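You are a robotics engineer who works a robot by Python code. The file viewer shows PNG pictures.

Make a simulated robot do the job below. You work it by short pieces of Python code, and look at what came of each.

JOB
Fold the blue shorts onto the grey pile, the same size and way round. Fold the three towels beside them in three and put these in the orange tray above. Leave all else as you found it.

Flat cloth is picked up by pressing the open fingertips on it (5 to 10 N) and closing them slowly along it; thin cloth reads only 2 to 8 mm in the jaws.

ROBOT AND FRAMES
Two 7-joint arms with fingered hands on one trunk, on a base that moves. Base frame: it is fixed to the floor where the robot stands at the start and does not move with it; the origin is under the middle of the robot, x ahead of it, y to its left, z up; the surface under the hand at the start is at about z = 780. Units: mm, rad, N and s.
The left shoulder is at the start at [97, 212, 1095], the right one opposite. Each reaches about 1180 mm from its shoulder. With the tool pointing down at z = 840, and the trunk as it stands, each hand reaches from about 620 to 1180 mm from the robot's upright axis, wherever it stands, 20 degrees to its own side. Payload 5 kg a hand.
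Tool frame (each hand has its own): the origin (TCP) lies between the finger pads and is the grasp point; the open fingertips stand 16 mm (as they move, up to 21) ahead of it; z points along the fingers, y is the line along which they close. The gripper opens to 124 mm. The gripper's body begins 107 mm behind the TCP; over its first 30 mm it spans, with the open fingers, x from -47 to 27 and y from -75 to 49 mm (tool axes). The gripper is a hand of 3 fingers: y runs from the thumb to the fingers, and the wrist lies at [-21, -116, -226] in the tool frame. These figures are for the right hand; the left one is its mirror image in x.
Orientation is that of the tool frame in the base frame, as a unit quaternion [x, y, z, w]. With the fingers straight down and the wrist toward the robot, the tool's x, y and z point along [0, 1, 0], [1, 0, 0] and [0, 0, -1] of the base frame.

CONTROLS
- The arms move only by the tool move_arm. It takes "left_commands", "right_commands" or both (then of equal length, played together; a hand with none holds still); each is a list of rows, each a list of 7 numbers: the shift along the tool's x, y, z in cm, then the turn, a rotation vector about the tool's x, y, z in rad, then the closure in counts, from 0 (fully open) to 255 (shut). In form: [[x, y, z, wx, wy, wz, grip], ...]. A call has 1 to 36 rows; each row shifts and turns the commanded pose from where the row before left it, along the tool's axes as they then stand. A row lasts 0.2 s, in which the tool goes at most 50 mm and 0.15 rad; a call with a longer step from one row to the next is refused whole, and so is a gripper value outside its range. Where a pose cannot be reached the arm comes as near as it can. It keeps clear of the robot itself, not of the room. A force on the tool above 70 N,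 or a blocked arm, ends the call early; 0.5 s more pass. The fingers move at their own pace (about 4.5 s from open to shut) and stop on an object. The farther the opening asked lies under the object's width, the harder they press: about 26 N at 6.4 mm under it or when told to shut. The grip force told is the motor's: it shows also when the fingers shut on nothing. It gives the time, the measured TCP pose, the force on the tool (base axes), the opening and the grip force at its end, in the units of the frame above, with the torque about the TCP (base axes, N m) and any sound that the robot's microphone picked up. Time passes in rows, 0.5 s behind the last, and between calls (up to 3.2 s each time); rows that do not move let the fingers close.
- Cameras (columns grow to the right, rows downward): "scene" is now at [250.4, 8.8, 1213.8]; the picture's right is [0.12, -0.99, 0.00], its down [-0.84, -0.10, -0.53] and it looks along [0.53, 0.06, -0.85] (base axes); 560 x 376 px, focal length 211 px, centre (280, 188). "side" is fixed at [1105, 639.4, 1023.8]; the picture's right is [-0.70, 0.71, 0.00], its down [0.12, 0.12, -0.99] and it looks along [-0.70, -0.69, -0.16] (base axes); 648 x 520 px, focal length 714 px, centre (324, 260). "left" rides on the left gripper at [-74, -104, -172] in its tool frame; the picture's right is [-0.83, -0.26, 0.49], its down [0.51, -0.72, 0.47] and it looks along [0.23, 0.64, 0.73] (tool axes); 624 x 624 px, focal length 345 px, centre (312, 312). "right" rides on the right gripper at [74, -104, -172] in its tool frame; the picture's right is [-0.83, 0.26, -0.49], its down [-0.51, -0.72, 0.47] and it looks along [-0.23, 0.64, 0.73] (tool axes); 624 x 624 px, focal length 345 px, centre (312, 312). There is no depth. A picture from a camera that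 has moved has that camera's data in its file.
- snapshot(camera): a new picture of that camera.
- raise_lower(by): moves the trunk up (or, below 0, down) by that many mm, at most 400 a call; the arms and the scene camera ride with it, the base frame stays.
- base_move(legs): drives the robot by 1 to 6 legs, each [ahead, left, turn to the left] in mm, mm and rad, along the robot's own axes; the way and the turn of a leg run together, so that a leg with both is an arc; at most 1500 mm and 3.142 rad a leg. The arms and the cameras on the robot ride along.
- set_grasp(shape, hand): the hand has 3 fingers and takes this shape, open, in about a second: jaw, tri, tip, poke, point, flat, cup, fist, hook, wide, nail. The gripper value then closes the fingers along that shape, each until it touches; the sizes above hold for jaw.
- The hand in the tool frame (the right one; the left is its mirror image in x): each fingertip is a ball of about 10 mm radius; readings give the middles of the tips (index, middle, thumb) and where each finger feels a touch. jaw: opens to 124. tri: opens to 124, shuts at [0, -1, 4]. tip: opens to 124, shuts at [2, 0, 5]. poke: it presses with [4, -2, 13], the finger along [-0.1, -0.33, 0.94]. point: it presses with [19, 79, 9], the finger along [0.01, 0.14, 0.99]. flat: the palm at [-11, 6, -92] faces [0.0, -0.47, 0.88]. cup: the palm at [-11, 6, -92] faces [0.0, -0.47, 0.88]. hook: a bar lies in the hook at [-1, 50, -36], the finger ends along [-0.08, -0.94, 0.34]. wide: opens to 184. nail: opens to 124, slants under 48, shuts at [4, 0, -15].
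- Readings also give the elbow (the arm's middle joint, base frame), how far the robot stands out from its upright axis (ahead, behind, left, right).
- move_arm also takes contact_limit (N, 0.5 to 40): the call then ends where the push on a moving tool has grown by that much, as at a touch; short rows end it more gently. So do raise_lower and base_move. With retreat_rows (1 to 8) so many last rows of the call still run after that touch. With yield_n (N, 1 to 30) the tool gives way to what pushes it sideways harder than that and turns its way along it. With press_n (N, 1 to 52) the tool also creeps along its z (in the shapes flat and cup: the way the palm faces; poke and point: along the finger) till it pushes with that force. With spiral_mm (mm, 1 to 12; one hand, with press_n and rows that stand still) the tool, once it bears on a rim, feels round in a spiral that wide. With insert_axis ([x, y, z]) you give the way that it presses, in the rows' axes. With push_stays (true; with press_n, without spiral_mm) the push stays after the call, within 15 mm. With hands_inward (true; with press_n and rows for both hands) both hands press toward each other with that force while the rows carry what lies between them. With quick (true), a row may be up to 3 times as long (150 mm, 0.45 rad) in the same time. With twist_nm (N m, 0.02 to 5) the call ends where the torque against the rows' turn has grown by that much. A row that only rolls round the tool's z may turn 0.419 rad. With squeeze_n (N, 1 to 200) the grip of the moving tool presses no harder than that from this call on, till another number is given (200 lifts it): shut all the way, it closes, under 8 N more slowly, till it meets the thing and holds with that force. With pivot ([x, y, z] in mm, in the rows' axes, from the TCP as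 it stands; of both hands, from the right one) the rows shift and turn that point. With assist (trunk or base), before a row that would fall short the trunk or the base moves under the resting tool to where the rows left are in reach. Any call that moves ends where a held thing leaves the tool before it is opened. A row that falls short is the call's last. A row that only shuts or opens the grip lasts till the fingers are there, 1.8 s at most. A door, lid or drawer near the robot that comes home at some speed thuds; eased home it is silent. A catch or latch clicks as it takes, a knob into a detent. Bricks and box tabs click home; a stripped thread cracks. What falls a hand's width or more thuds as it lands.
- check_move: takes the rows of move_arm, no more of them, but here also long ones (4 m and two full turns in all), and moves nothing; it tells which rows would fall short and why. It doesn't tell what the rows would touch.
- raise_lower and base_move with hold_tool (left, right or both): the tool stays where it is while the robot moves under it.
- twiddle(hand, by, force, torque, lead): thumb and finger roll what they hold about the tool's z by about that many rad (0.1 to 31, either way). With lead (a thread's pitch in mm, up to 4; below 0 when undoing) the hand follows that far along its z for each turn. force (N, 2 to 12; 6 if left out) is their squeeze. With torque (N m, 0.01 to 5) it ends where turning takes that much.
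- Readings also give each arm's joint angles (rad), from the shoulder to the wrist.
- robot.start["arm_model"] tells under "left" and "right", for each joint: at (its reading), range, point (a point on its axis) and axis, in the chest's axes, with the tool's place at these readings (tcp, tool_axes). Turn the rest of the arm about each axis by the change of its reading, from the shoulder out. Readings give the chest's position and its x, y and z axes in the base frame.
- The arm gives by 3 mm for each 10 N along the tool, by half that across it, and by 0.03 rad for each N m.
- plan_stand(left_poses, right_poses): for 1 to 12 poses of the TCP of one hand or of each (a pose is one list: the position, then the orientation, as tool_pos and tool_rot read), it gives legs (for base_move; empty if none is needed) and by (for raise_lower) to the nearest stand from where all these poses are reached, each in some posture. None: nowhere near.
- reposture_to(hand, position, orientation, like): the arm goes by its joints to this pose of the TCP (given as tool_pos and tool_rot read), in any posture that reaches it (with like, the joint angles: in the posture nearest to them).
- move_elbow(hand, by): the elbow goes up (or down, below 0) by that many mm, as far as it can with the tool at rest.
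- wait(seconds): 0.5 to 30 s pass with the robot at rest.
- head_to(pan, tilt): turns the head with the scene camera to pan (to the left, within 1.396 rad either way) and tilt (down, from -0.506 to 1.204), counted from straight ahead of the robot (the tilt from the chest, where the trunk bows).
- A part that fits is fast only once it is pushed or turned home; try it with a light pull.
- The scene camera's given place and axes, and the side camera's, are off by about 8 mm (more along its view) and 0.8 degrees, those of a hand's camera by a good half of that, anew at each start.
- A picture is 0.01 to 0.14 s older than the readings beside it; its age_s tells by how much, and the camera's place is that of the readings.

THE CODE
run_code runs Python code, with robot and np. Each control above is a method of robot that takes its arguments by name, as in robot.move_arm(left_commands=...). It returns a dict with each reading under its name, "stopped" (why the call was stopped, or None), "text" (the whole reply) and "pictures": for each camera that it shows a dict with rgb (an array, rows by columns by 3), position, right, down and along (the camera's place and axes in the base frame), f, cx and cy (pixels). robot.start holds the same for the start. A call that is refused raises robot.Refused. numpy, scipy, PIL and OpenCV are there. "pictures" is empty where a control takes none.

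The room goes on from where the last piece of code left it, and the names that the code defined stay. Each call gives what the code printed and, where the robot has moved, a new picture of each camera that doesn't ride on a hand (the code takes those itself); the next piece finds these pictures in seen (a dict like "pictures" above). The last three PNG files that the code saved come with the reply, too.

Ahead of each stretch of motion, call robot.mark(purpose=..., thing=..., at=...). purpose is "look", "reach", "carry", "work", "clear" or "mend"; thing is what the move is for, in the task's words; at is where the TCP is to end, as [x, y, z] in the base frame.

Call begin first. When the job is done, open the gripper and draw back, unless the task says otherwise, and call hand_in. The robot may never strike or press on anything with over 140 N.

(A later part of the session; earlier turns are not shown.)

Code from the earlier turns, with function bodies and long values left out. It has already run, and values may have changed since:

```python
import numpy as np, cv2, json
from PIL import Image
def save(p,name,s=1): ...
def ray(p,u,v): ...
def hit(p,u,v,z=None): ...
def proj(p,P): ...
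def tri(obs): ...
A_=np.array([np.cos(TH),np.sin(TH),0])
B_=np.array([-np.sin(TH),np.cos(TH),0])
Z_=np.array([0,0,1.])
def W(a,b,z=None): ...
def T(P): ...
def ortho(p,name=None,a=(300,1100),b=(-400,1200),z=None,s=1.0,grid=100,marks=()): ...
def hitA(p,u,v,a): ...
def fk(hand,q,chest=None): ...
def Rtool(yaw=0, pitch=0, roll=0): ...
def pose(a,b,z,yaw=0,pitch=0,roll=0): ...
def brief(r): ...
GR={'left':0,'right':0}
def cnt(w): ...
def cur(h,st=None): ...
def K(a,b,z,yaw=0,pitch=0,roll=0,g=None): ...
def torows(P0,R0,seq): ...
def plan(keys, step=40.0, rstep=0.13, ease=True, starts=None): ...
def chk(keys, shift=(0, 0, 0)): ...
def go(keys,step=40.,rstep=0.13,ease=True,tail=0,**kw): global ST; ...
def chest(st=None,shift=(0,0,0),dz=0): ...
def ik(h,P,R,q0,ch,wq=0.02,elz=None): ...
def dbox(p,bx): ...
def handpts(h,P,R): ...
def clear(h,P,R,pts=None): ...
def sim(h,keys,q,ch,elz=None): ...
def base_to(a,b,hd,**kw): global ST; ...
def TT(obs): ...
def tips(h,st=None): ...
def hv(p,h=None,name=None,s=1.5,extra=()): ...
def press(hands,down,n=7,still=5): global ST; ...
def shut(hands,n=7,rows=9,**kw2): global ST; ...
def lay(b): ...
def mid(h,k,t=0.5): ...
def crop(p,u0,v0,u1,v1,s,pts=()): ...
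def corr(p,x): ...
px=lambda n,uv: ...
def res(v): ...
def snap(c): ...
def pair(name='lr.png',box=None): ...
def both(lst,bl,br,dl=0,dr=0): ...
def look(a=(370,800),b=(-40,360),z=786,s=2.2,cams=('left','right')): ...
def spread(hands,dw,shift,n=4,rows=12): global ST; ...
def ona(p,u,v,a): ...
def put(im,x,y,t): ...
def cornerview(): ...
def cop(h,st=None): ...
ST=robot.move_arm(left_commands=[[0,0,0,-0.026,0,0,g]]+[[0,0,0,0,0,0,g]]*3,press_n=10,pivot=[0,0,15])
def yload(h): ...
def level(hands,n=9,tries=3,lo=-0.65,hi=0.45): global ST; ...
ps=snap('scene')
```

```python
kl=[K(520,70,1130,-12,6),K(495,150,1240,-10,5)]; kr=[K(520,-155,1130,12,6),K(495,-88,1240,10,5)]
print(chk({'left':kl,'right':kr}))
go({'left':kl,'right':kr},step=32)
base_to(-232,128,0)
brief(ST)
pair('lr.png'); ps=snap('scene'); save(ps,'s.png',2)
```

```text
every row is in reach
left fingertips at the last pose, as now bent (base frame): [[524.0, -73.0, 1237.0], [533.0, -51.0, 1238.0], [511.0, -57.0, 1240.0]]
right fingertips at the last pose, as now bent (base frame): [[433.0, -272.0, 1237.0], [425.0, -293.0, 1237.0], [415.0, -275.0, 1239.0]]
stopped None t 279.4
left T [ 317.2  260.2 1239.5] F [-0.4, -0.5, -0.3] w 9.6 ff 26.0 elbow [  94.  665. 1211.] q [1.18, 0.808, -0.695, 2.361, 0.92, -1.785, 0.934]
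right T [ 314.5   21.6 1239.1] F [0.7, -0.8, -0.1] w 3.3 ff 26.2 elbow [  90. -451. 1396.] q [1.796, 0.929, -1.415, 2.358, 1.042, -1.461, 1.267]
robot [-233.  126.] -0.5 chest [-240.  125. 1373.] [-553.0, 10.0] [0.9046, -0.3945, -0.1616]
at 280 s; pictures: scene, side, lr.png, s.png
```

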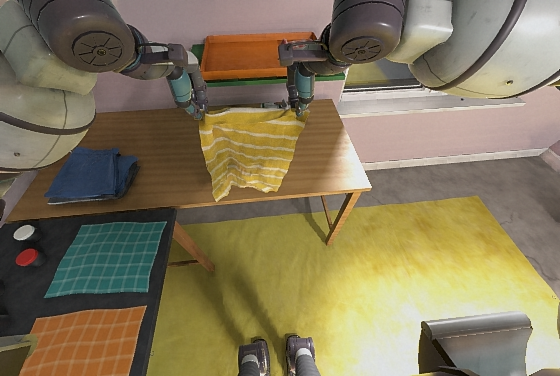

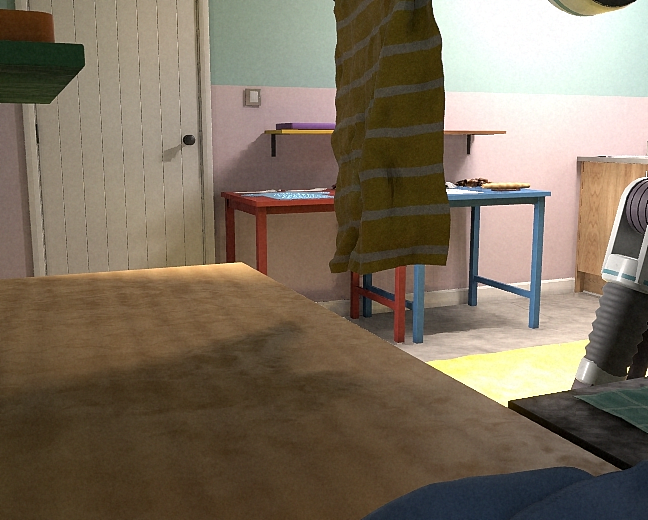

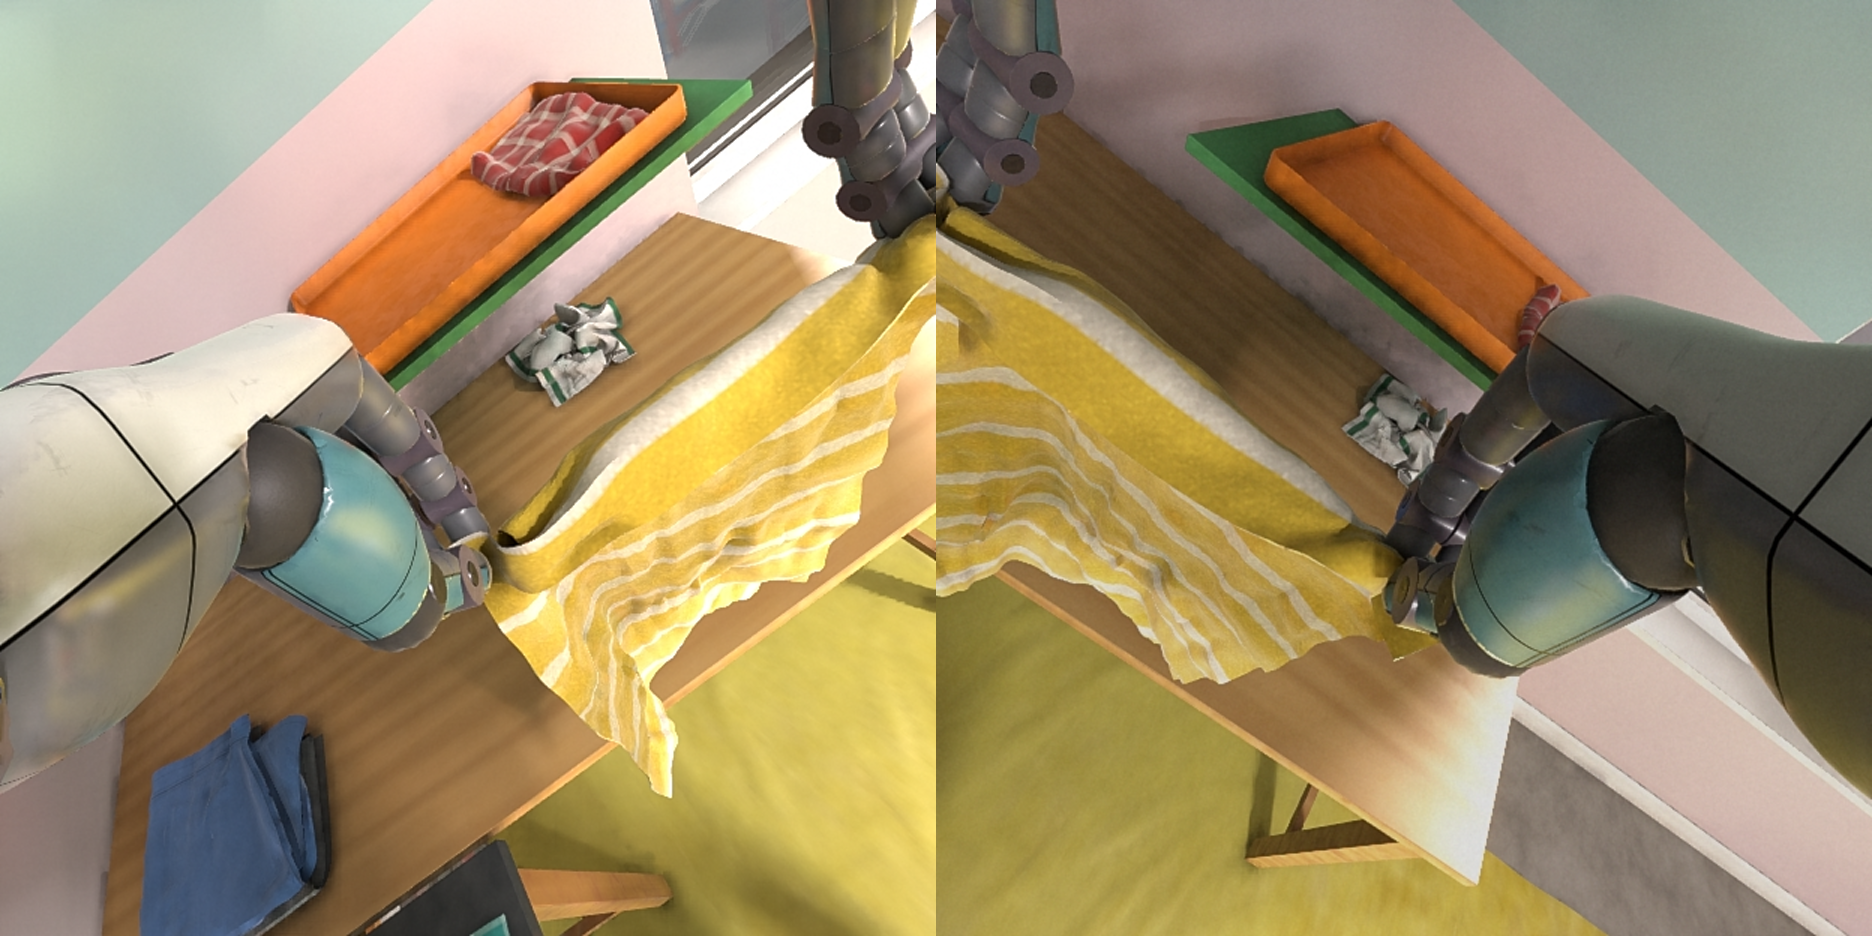

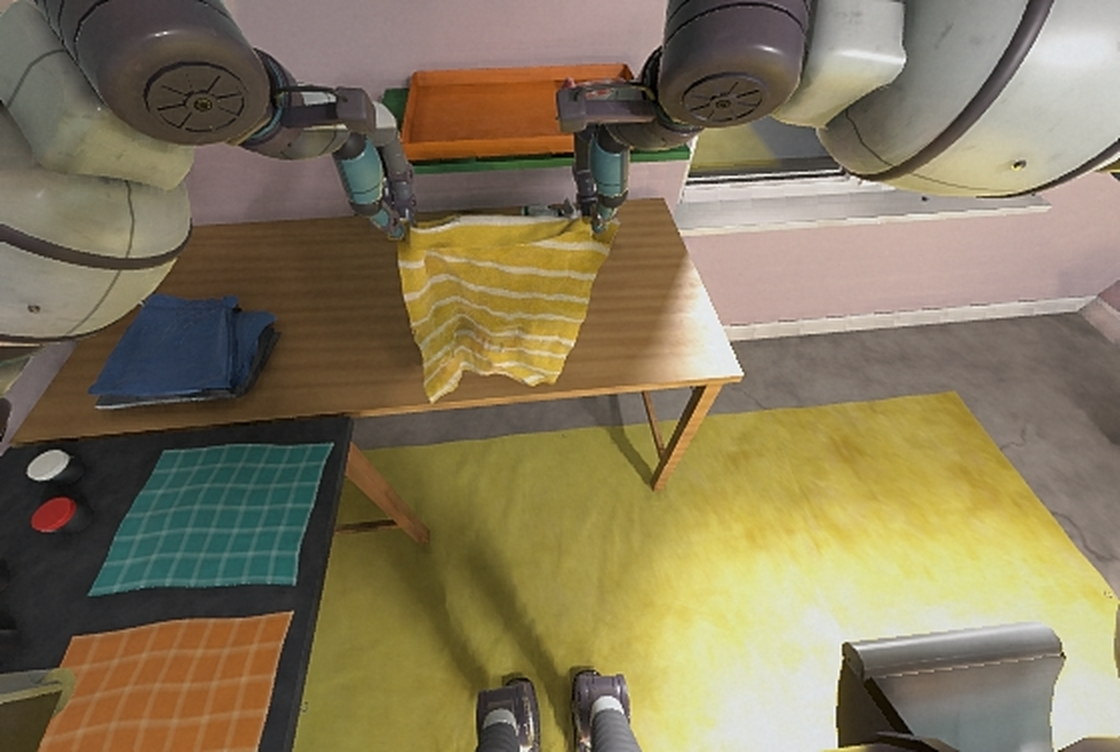

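```python
def vortho(p,a,b=(-40,330),z=(760,1290),s=2,grid=50):
    zz=np.arange(z[1],z[0],-1/s); bb=np.arange(b[1],b[0],-1/s); Bm,Zm=np.meshgrid(bb,zz)
    uv,w=proj(p,a*A_+Bm[...,None]*B_+Zm[...,None]*Z_); uv[w<=0]=-1
    im=np.ascontiguousarray(cv2.remap(p['rgb'],uv[...,0].astype(np.float32),uv[...,1].astype(np.float32),cv2.INTER_CUBIC))
    for g in range(int(np.ceil(z[0]/grid))*grid,z[1],grid):
        y=int((z[1]-g)*s); cv2.line(im,(0,y),(14,y),(255,255,255),1); cv2.putText(im,str(g),(16,y+4),0,0.45,(255,255,255),1)
    for g in range(int(np.ceil(b[0]/grid))*grid,b[1],grid):
        x=int((b[1]-g)*s); cv2.line(im,(x,0),(x,14),(0,255,255),1); cv2.putText(im,str(g),(x+2,26),0,0.45,(0,255,255),1)
    return im
ps=snap('scene'); pd=snap('side'); pl=snap('left'); pr=snap('right')
a=vortho(ps,325); b=crop(pd,300,0,480,290,3.6)
im=np.zeros((1060,1400,3),np.uint8); put(im,0,0,a); put(im,745,0,b); Image.fromarray(im).save('c.png')
print(TT([(ps,216,201),(pd,447,265),(pl,446,531)]), TT([(ps,277,192),(pd,331,272)]))
for v in (265,249,210,171,131,88,46,5): 
    o,d=ray(pd,444,v); t=(265-o@B_)/(d@B_); print(v,T(o+d*t).round(0))
```

```text
(array([295., 294., 874.]), [[np.float64(1.8), np.float64(3.2)], [np.float64(6.5), np.float64(-3.4)], [np.float64(-10.0), np.float64(-12.3)]]) (array([362.,  71., 827.]), [[np.float64(0.2), np.float64(-0.5)], [np.float64(1.3), np.float64(0.8)]])
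265 [291. 265. 865.]
249 [291. 265. 885.]
210 [292. 265. 934.]
171 [293. 265. 982.]
131 [ 295.  265. 1030.]
88 [ 296.  265. 1081.]
46 [ 297.  265. 1130.]
5 [ 298.  265. 1176.]
at 284 s; pictures: c.png
```

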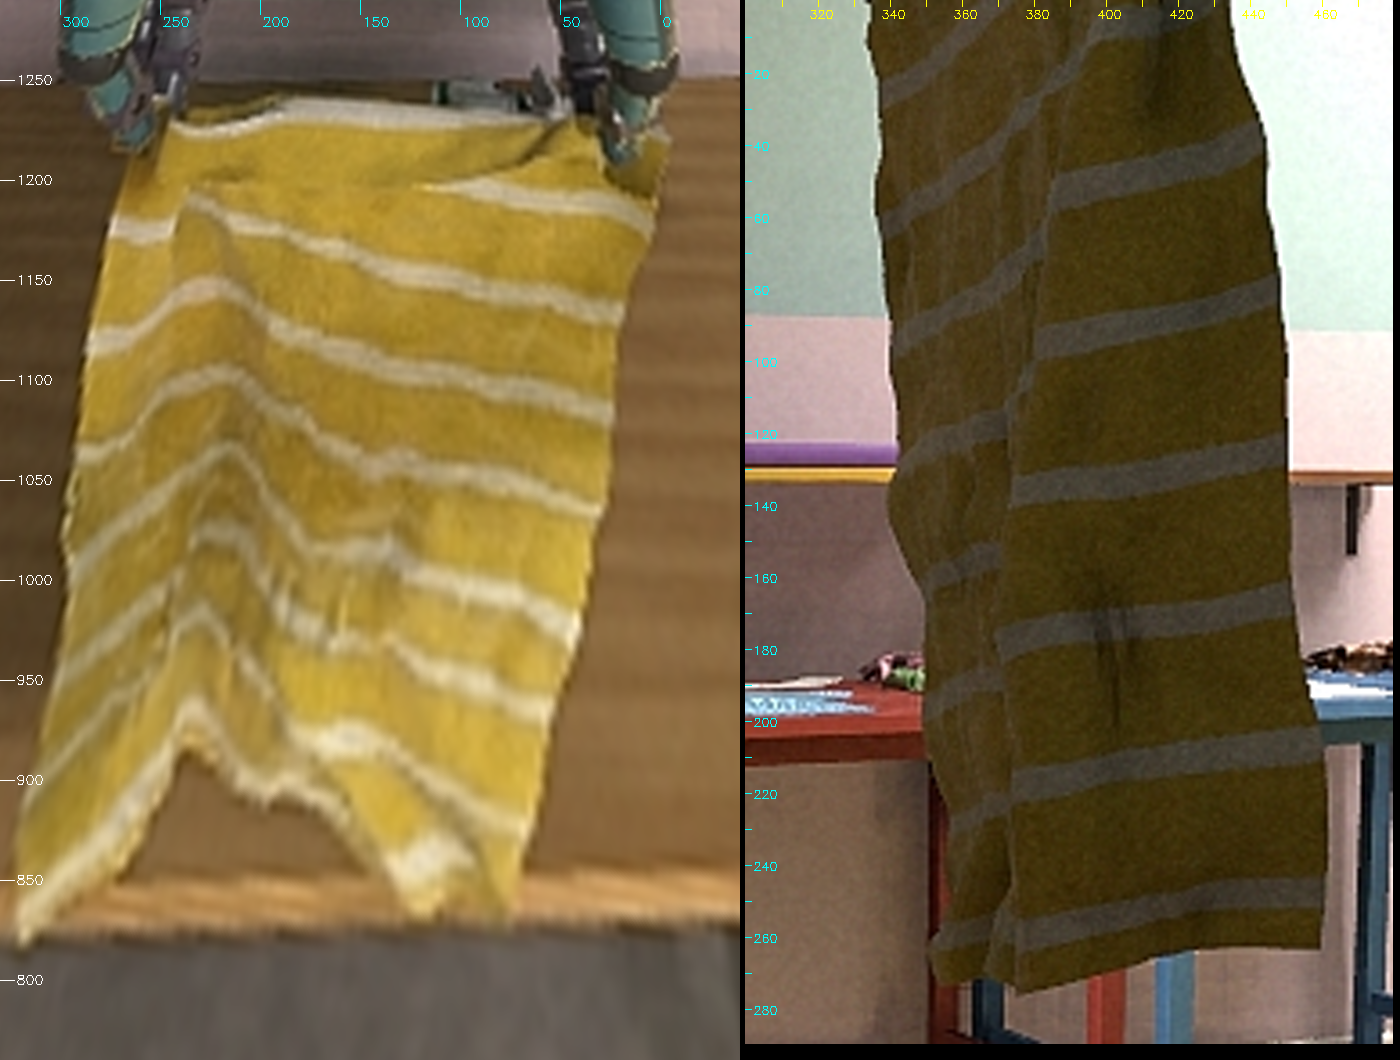

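```python
P=325*A_+232*B_+915*Z_; uv,_=proj(ps,P); print(uv, TT([(ps,uv[0],uv[1]),(pd,376,275)]), TT([(ps,uv[0],uv[1]),(pd,352,270)]))
kl=[K(285,262,1195,-10,-4),K(283,262,1080,-10,-4),K(300,262,930,-10,0),K(400,264,850,-10,3),K(580,266,838,-10,8),K(730,266,838,-10,18)]
kr=[K(285,30,1230,10,-4),K(283,30,1118,10,-4),K(312,30,962,10,0),K(432,31,852,10,3),K(616,33,838,10,8),K(768,33,838,10,18)]
sim('left',kl,ST['left_joint angles'],chest()); sim('right',kr,ST['right_joint angles'],chest())
print(chk({'left':kl,'right':kr}))
```

```text
[233.28510933 189.64354352] (array([372., 243., 853.]), [[np.float64(0.3), np.float64(-0.5)], [np.float64(1.7), np.float64(0.9)]]) (array([388., 238., 853.]), [[np.float64(1.6), np.float64(-3.9)], [np.float64(12.0), np.float64(6.5)]])
left [ 285.  262. 1195.] err 0.0 0.0 q [ 1.14  0.81 -0.72  2.37  0.99 -1.85  0.98] elbow [  86.  664. 1198.] clear shelf,table (365, 358)
left [ 283.  262. 1080.] err 0.0 0.0 q [ 0.94  0.87 -0.83  2.37  0.77 -1.66  0.97] elbow [  32.  683. 1153.] clear shelf,table (342, 313)
left [300. 262. 930.] err 0.0 0.0 q [ 0.72  0.88 -0.95  2.25  0.44 -1.35  0.97] elbow [ -26.  687. 1105.] clear shelf,table (340, 175)
left [400. 264. 850.] err 0.0 0.0 q [ 0.74  0.78 -0.99  1.94  0.37 -1.12  0.88] elbow [  -3.  649. 1077.] clear shelf,table (278, 98)
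left [580. 266. 838.] err 0.0 0.0 q [ 0.92  0.58 -1.    1.46  0.45 -0.88  0.7 ] elbow [  83.  572. 1081.] clear shelf,table (144, 91)
left [730. 266. 838.] err 0.0 0.0 q [ 1.07  0.37 -1.02  0.94  0.46 -0.52  0.57] elbow [ 154.  481. 1105.] clear shelf,table (89, 99)
right [ 285.   30. 1230.] err 0.0 0.0 q [ 1.81  0.89 -1.41  2.33  1.21 -1.52  1.26] elbow [ 104. -438. 1401.] clear shelf,table (379, 471)
right [ 283.   30. 1118.] err 0.0 0.0 q [ 1.65  0.9  -1.53  2.36  0.96 -1.43  1.31] elbow [ 100. -442. 1344.] clear shelf,table (346, 359)
right [312.  30. 962.] err 0.0 0.0 q [ 1.41  0.88 -1.67  2.24  0.56 -1.25  1.37] elbow [  92. -434. 1262.] clear shelf,table (321, 207)
right [432.  31. 852.] err 0.0 0.0 q [ 1.32  0.74 -1.7   1.84  0.44 -0.98  1.32] elbow [ 120. -386. 1215.] clear shelf,table (248, 100)
right [616.  33. 838.] err 0.0 0.0 q [ 1.37  0.52 -1.69  1.31  0.56 -0.69  1.15] elbow [ 179. -298. 1211.] clear shelf,table (124, 91)
right [768.  33. 838.] err 0.0 0.0 q [ 1.37  0.24 -1.71  0.68  0.67 -0.32  1.  ] elbow [ 218. -169. 1197.] clear shelf,table (70, 99)
every row is in reach
left fingertips at the last pose, as now bent (base frame): [[786.0, -59.0, 839.0], [795.0, -37.0, 839.0], [772.0, -42.0, 837.0]]
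right fingertips at the last pose, as now bent (base frame): [[732.0, -268.0, 839.0], [724.0, -288.0, 838.0], [714.0, -270.0, 836.0]]
at 286 s; pictures: scene, side
```

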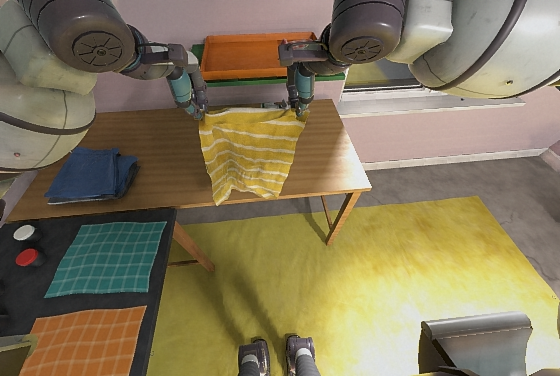

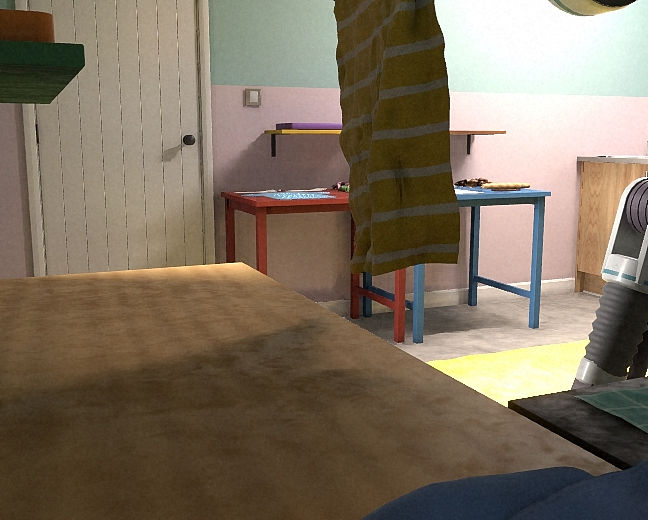

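```python
robot.mark(purpose='work',thing='lay the yellow towel flat on the table',at=list(map(float,W(768,33,838))))
go({'left':kl[:5],'right':kr[:5]},step=28)
brief(ST)
pair('lr.png'); ps=snap('scene'); Image.fromarray(crop(ps,180,90,340,240,6)).save('s.png')
```

```text
stopped None t 291.8
left T [580.2 266.8 838.2] F [-0.2, 0.1, -0.2] w 4.8 ff 26.2 elbow [  92.  581. 1098.] q [0.972, 0.607, -1.08, 1.457, 0.466, -0.862, 0.752]
right T [616.3  33.3 837.7] F [0.3, -0.6, 0.1] w 3.3 ff 25.9 elbow [ 180. -297. 1212.] q [1.372, 0.524, -1.696, 1.312, 0.565, -0.689, 1.152]
robot [-233.  126.] -0.5 chest [-240.  125. 1373.] [-553.0, 10.0] [0.9043, -0.3945, -0.1632]
at 293 s; pictures: scene, side, lr.png, s.png
```

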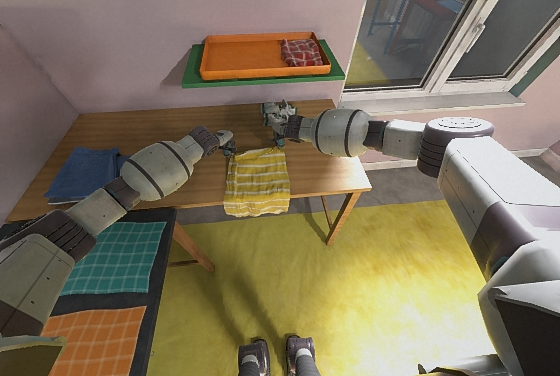

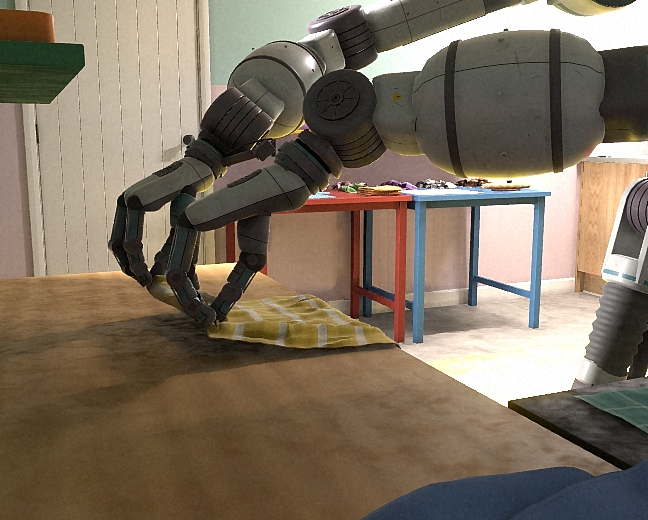

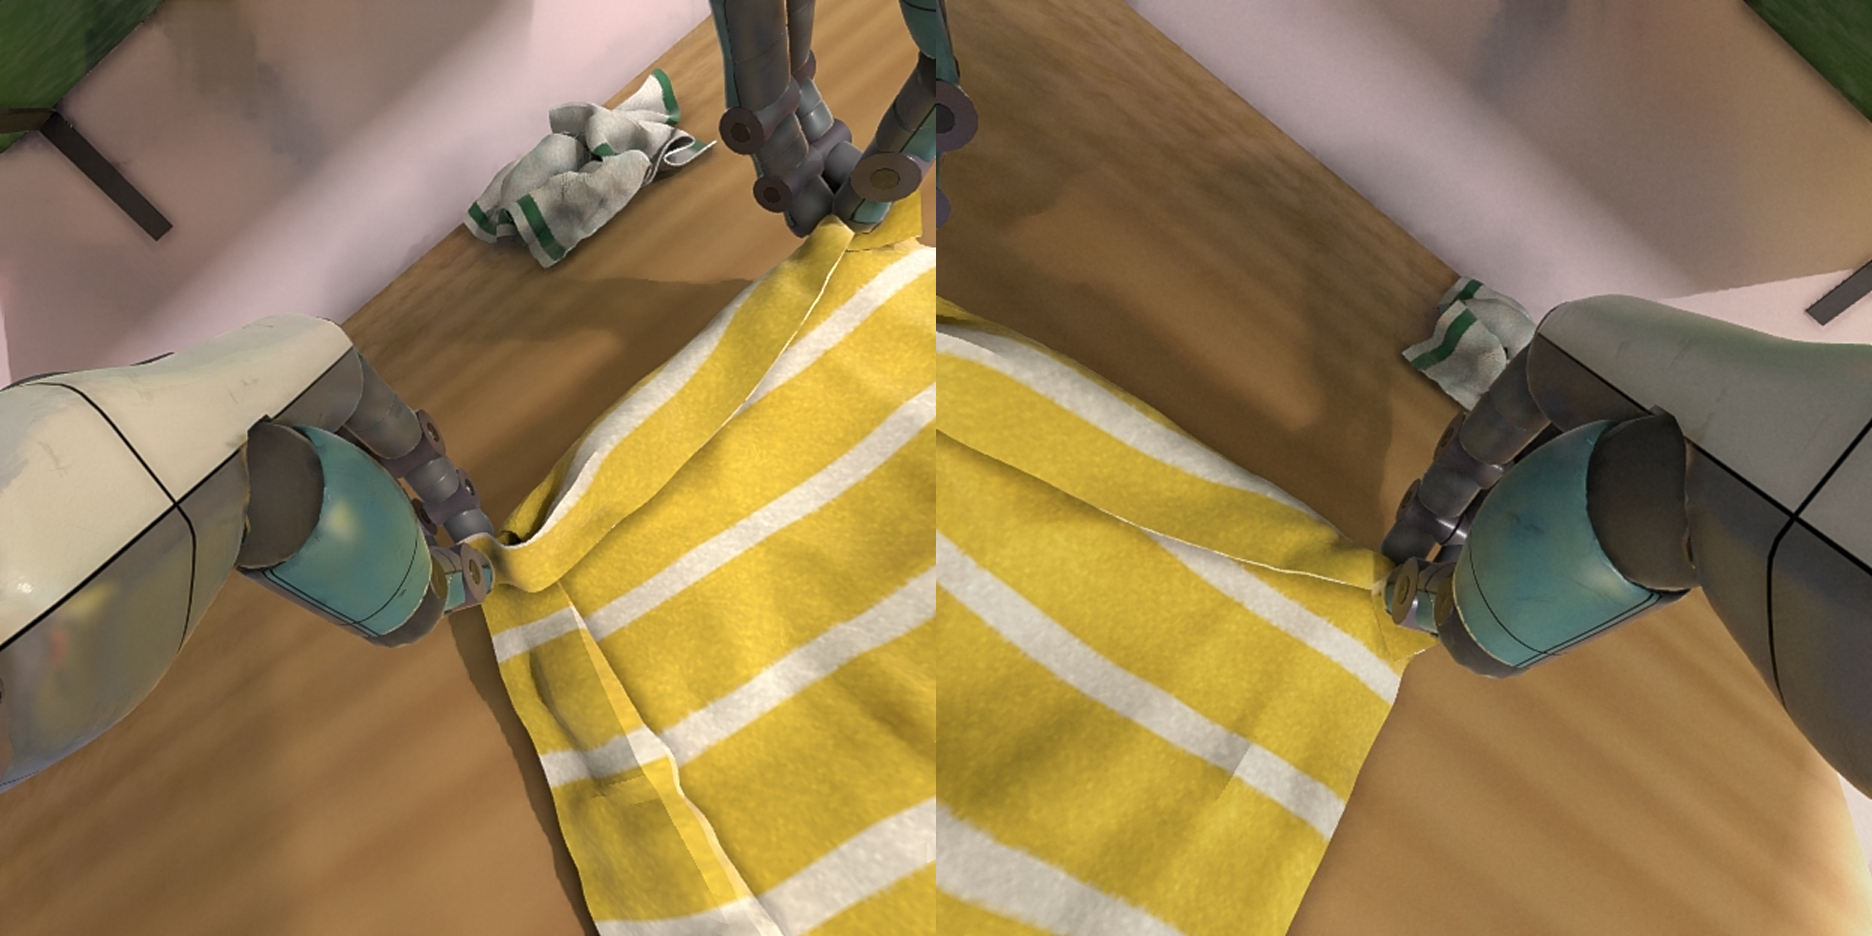

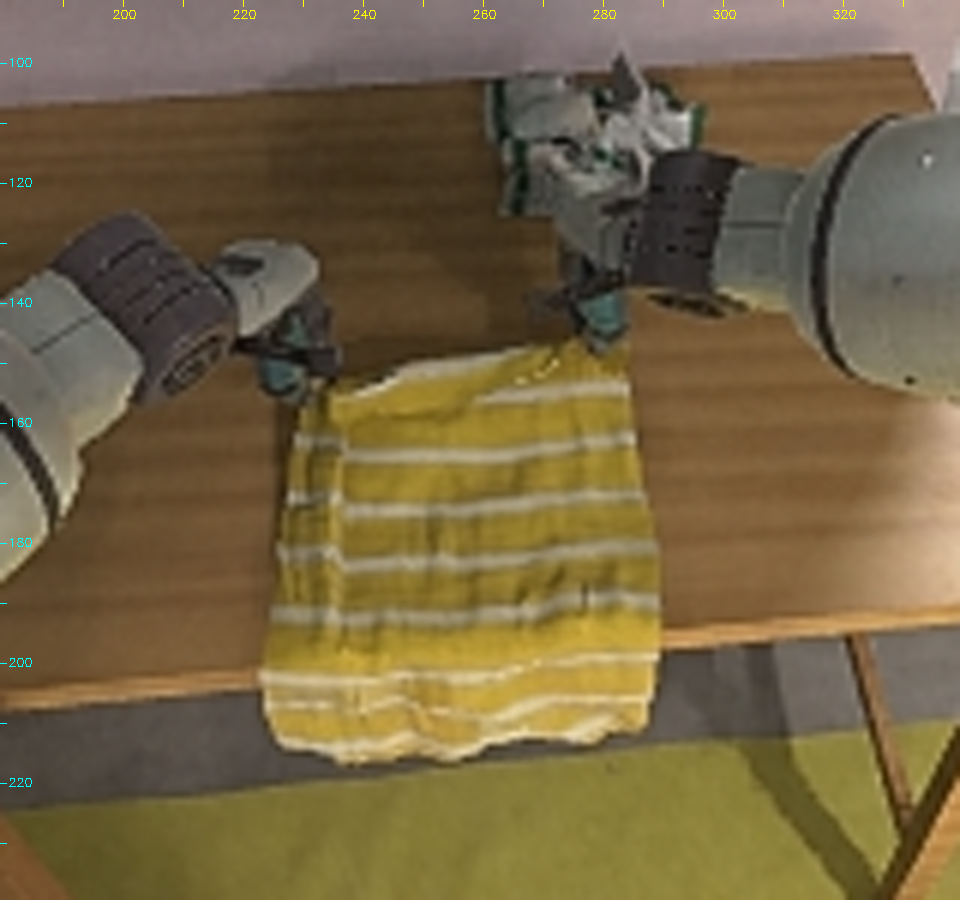

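```python
go({'left':[K(732,269,834,-10,18)],'right':[K(766,33,834,10,18)]},step=24)
brief(ST)
ps=snap('scene'); ortho(ps,'o.png',a=(340,860),b=(-60,360),z=783,s=2,grid=50); look(a=(480,860),b=(-40,340),z=785,s=2.4)
```

```text
stopped None t 296.0
left T [732.  269.2 834.7] F [0.3, -0.7, -0.4] w 4.8 ff 25.8 elbow [ 160.  485. 1114.] q [1.101, 0.387, -1.084, 0.929, 0.478, -0.496, 0.616]
right T [765.6  33.1 834.2] F [-0.4, -1.4, -0.4] w 3.3 ff 26.4 elbow [ 217. -171. 1192.] q [1.358, 0.243, -1.682, 0.682, 0.649, -0.33, 0.979]
robot [-233.  126.] -0.5 chest [-240.  125. 1373.] [-553.0, 10.0] [0.9043, -0.3945, -0.1631]
at 296 s; pictures: scene, side, o.png, o2.png
```

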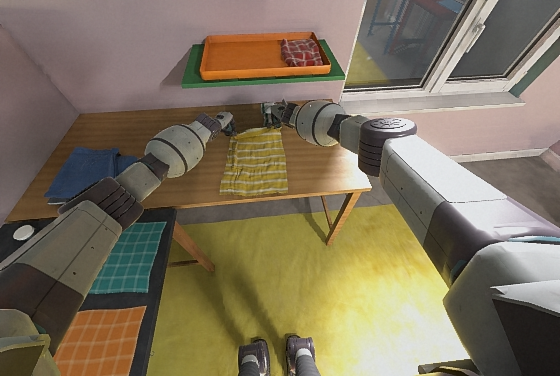

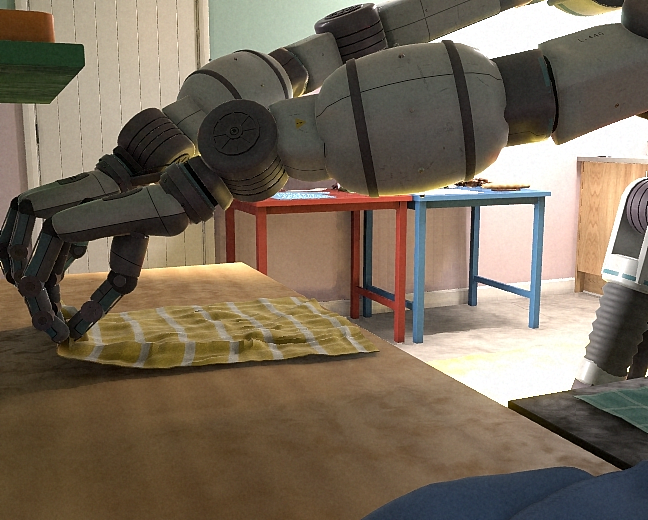

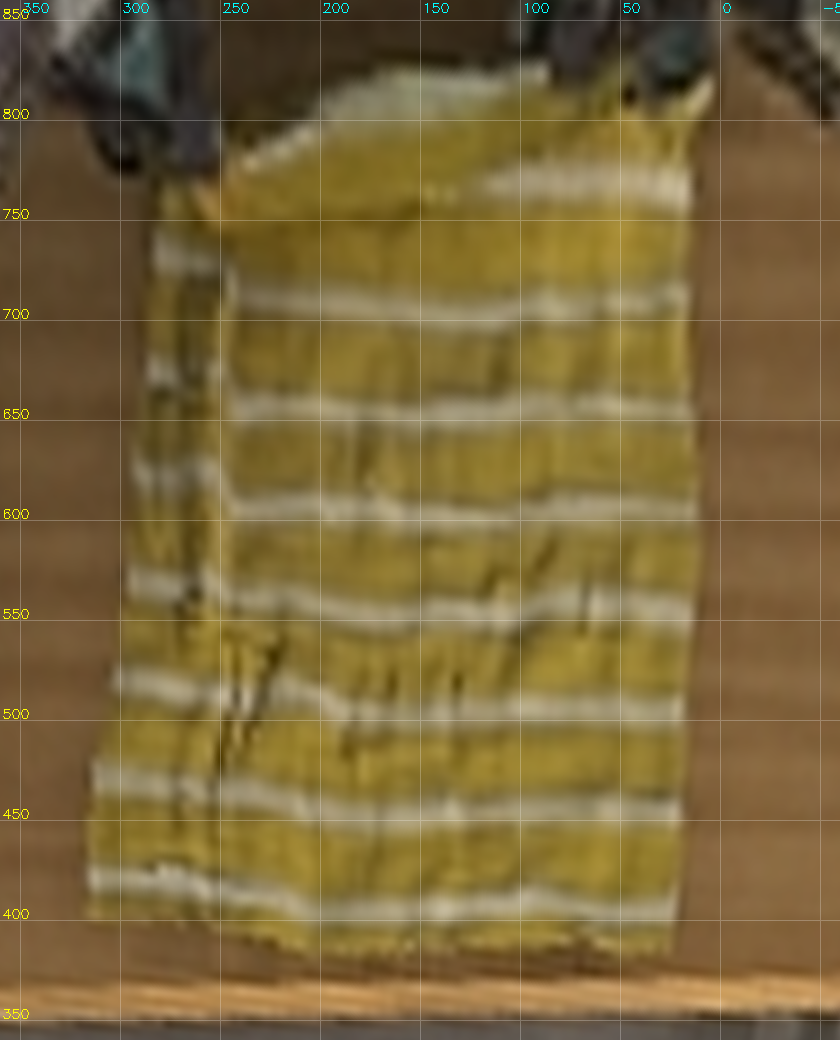

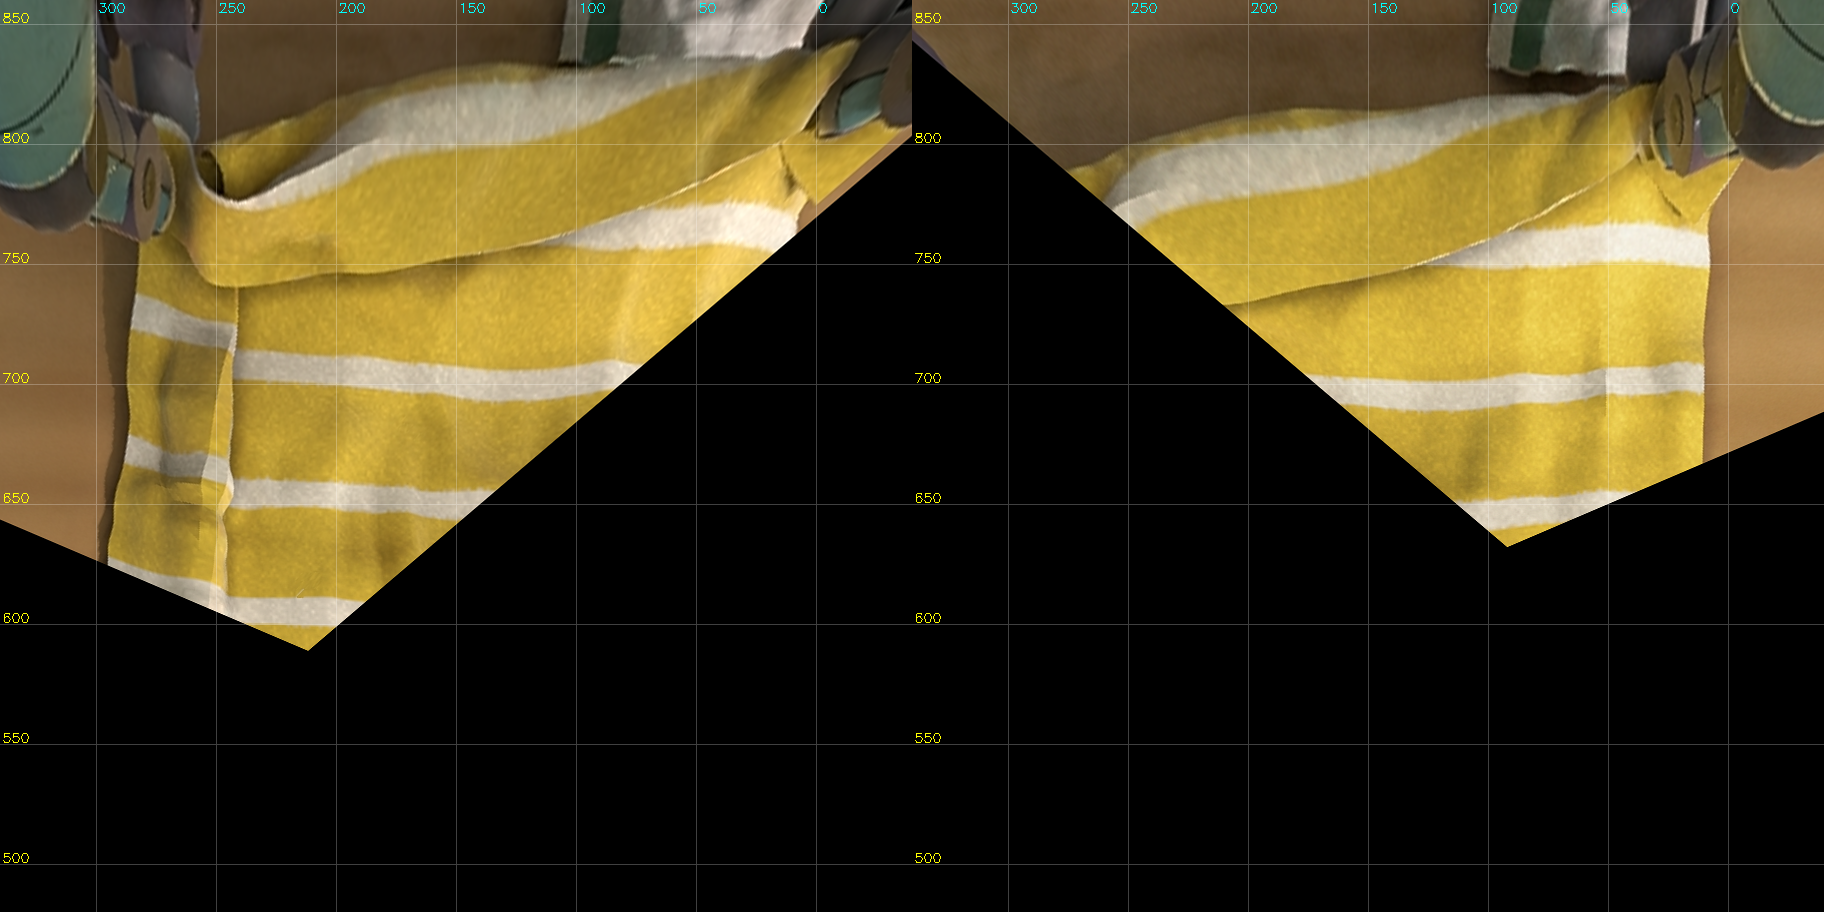

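```python
pd=snap('side'); pl=snap('left'); pr=snap('right')
a=crop(pd,20,290,160,385,7); b=crop(pl,280,320,420,460,5); c=crop(pr,230,320,370,460,5)
im=np.zeros((1400,1700,3),np.uint8); put(im,0,0,(255*(a/255.)**0.6).astype(np.uint8)); put(im,0,690,b); put(im,720,690,c); Image.fromarray(im).save('c.png')
print(ST['left_fingertips'],ST['right_fingertips'])
```

```text
[[-8.7, 15.9, 5.0], [14.8, 9.3, 2.6], [-3.1, -4.2, 0.8]] [[7.3, 11.5, 4.2], [-14.8, 7.9, 4.6], [-0.5, -5.9, 1.2]]
at 296 s; pictures: c.png
```

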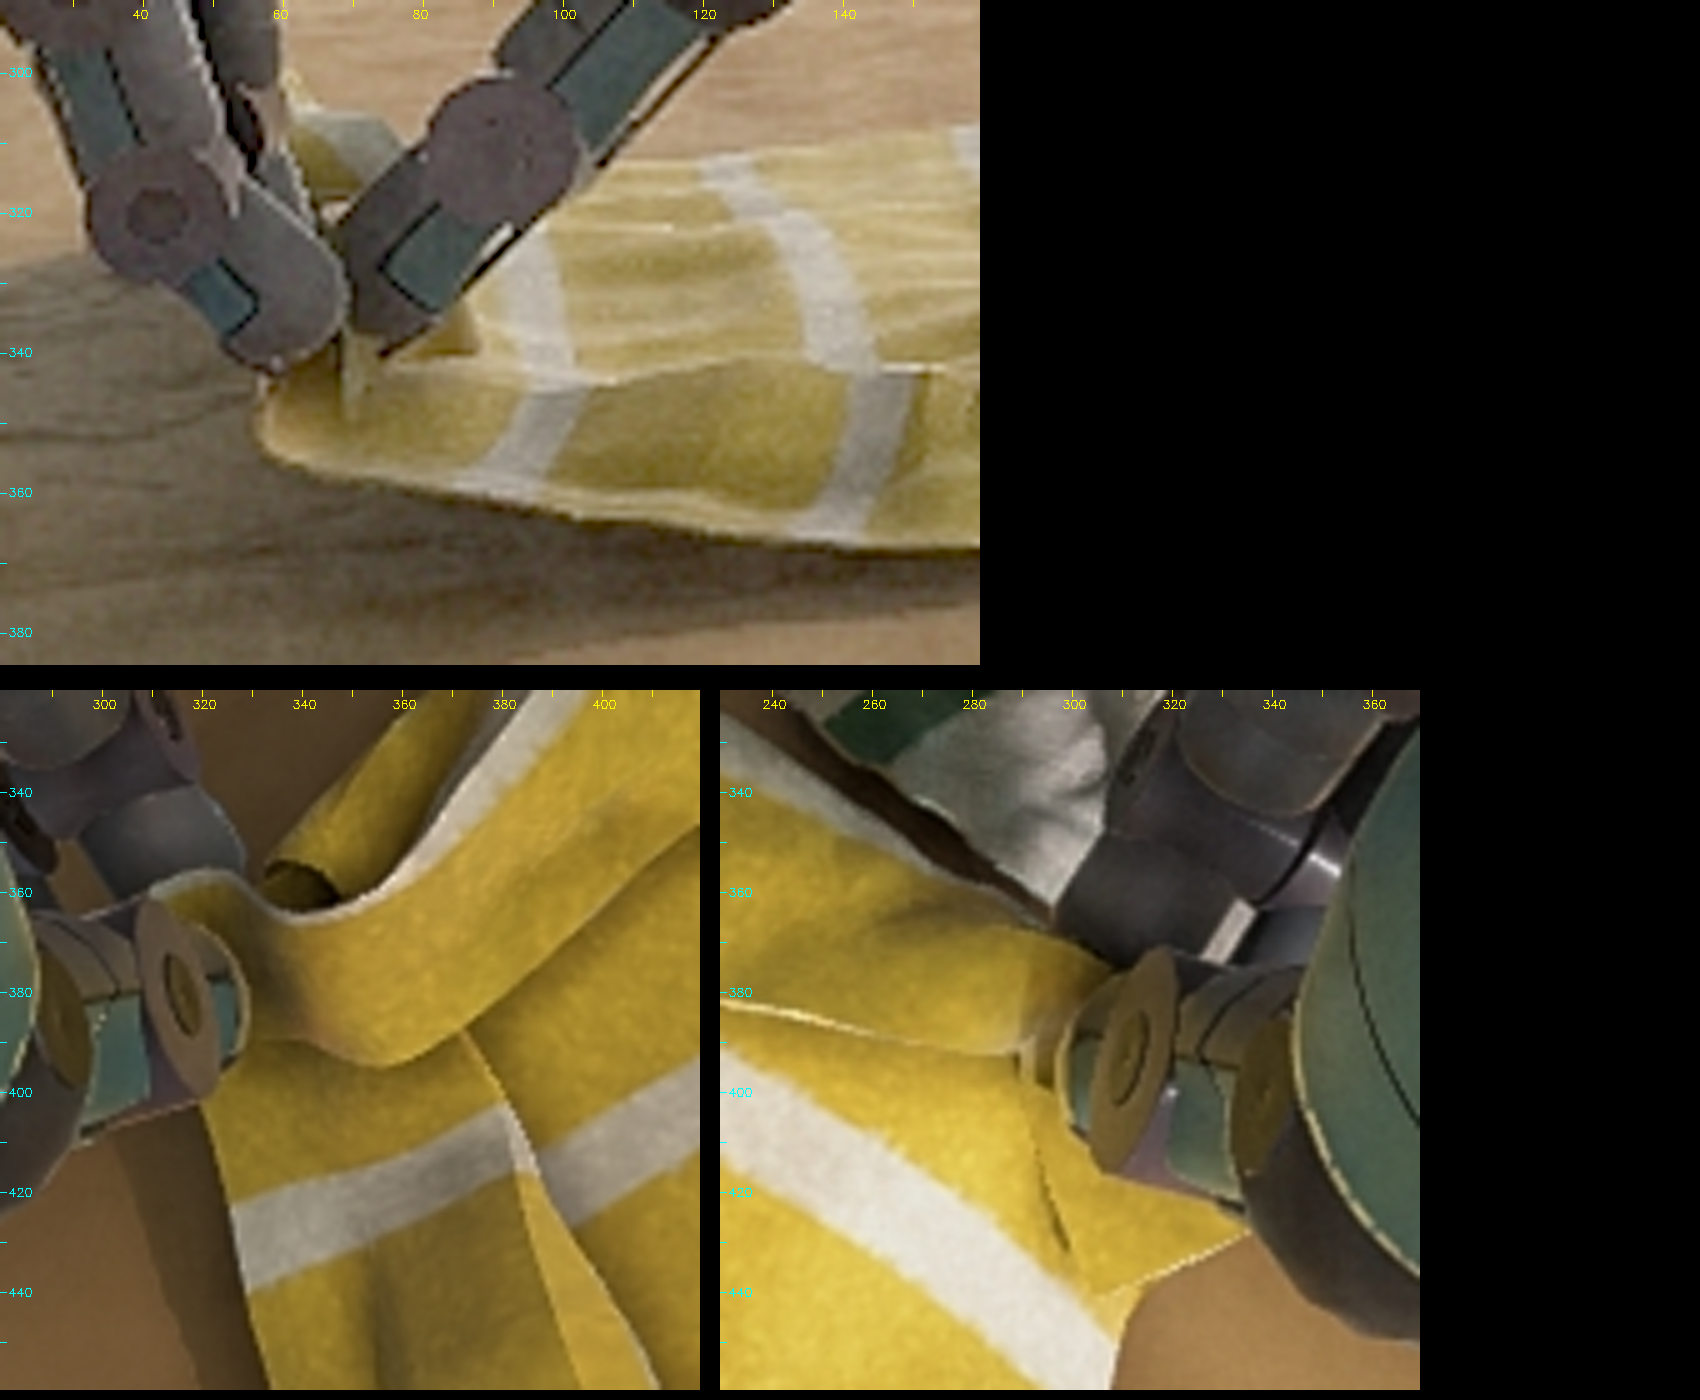

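```python
robot.mark(purpose='work',thing='fold the far third of the yellow towel',at=list(map(float,W(570,40,808))))
kl=[K(705,271,868,-10,18),K(672,275,878,-10,16),K(632,279,858,-10,12),K(603,282,828,-10,8)]
kr=[K(728,35,884,10,18),K(675,38,900,10,16),K(612,41,874,10,12),K(574,44,828,10,8)]
go({'left':kl,'right':kr},step=20)
brief(ST)
ps=snap('scene'); ortho(ps,'o.png',a=(340,760),b=(-60,360),z=783,s=2,grid=50); look(a=(440,760),b=(-40,340),z=790,s=2.4)
pd=snap('side'); Image.fromarray((255*(crop(pd,60,260,400,390,5)/255.)**0.7).astype(np.uint8)).save('c.png')
```

```text
stopped None t 300.0
left T [602.7 281.5 827.7] F [0.1, -1.0, -0.2] w 4.8 ff 26.2 elbow [ 100.  572. 1099.] q [0.984, 0.585, -1.077, 1.367, 0.492, -0.813, 0.709]
right T [574.4  44.8 828.7] F [-0.1, -0.5, -0.1] w 3.3 ff 26.0 elbow [ 166. -313. 1199.] q [1.326, 0.56, -1.674, 1.433, 0.471, -0.764, 1.229]
robot [-233.  126.] -0.5 chest [-240.  125. 1374.] [-553.0, 10.0] [0.9046, -0.3947, -0.1608]
at 300 s; pictures: scene, side, o.png, o2.png, c.png
```

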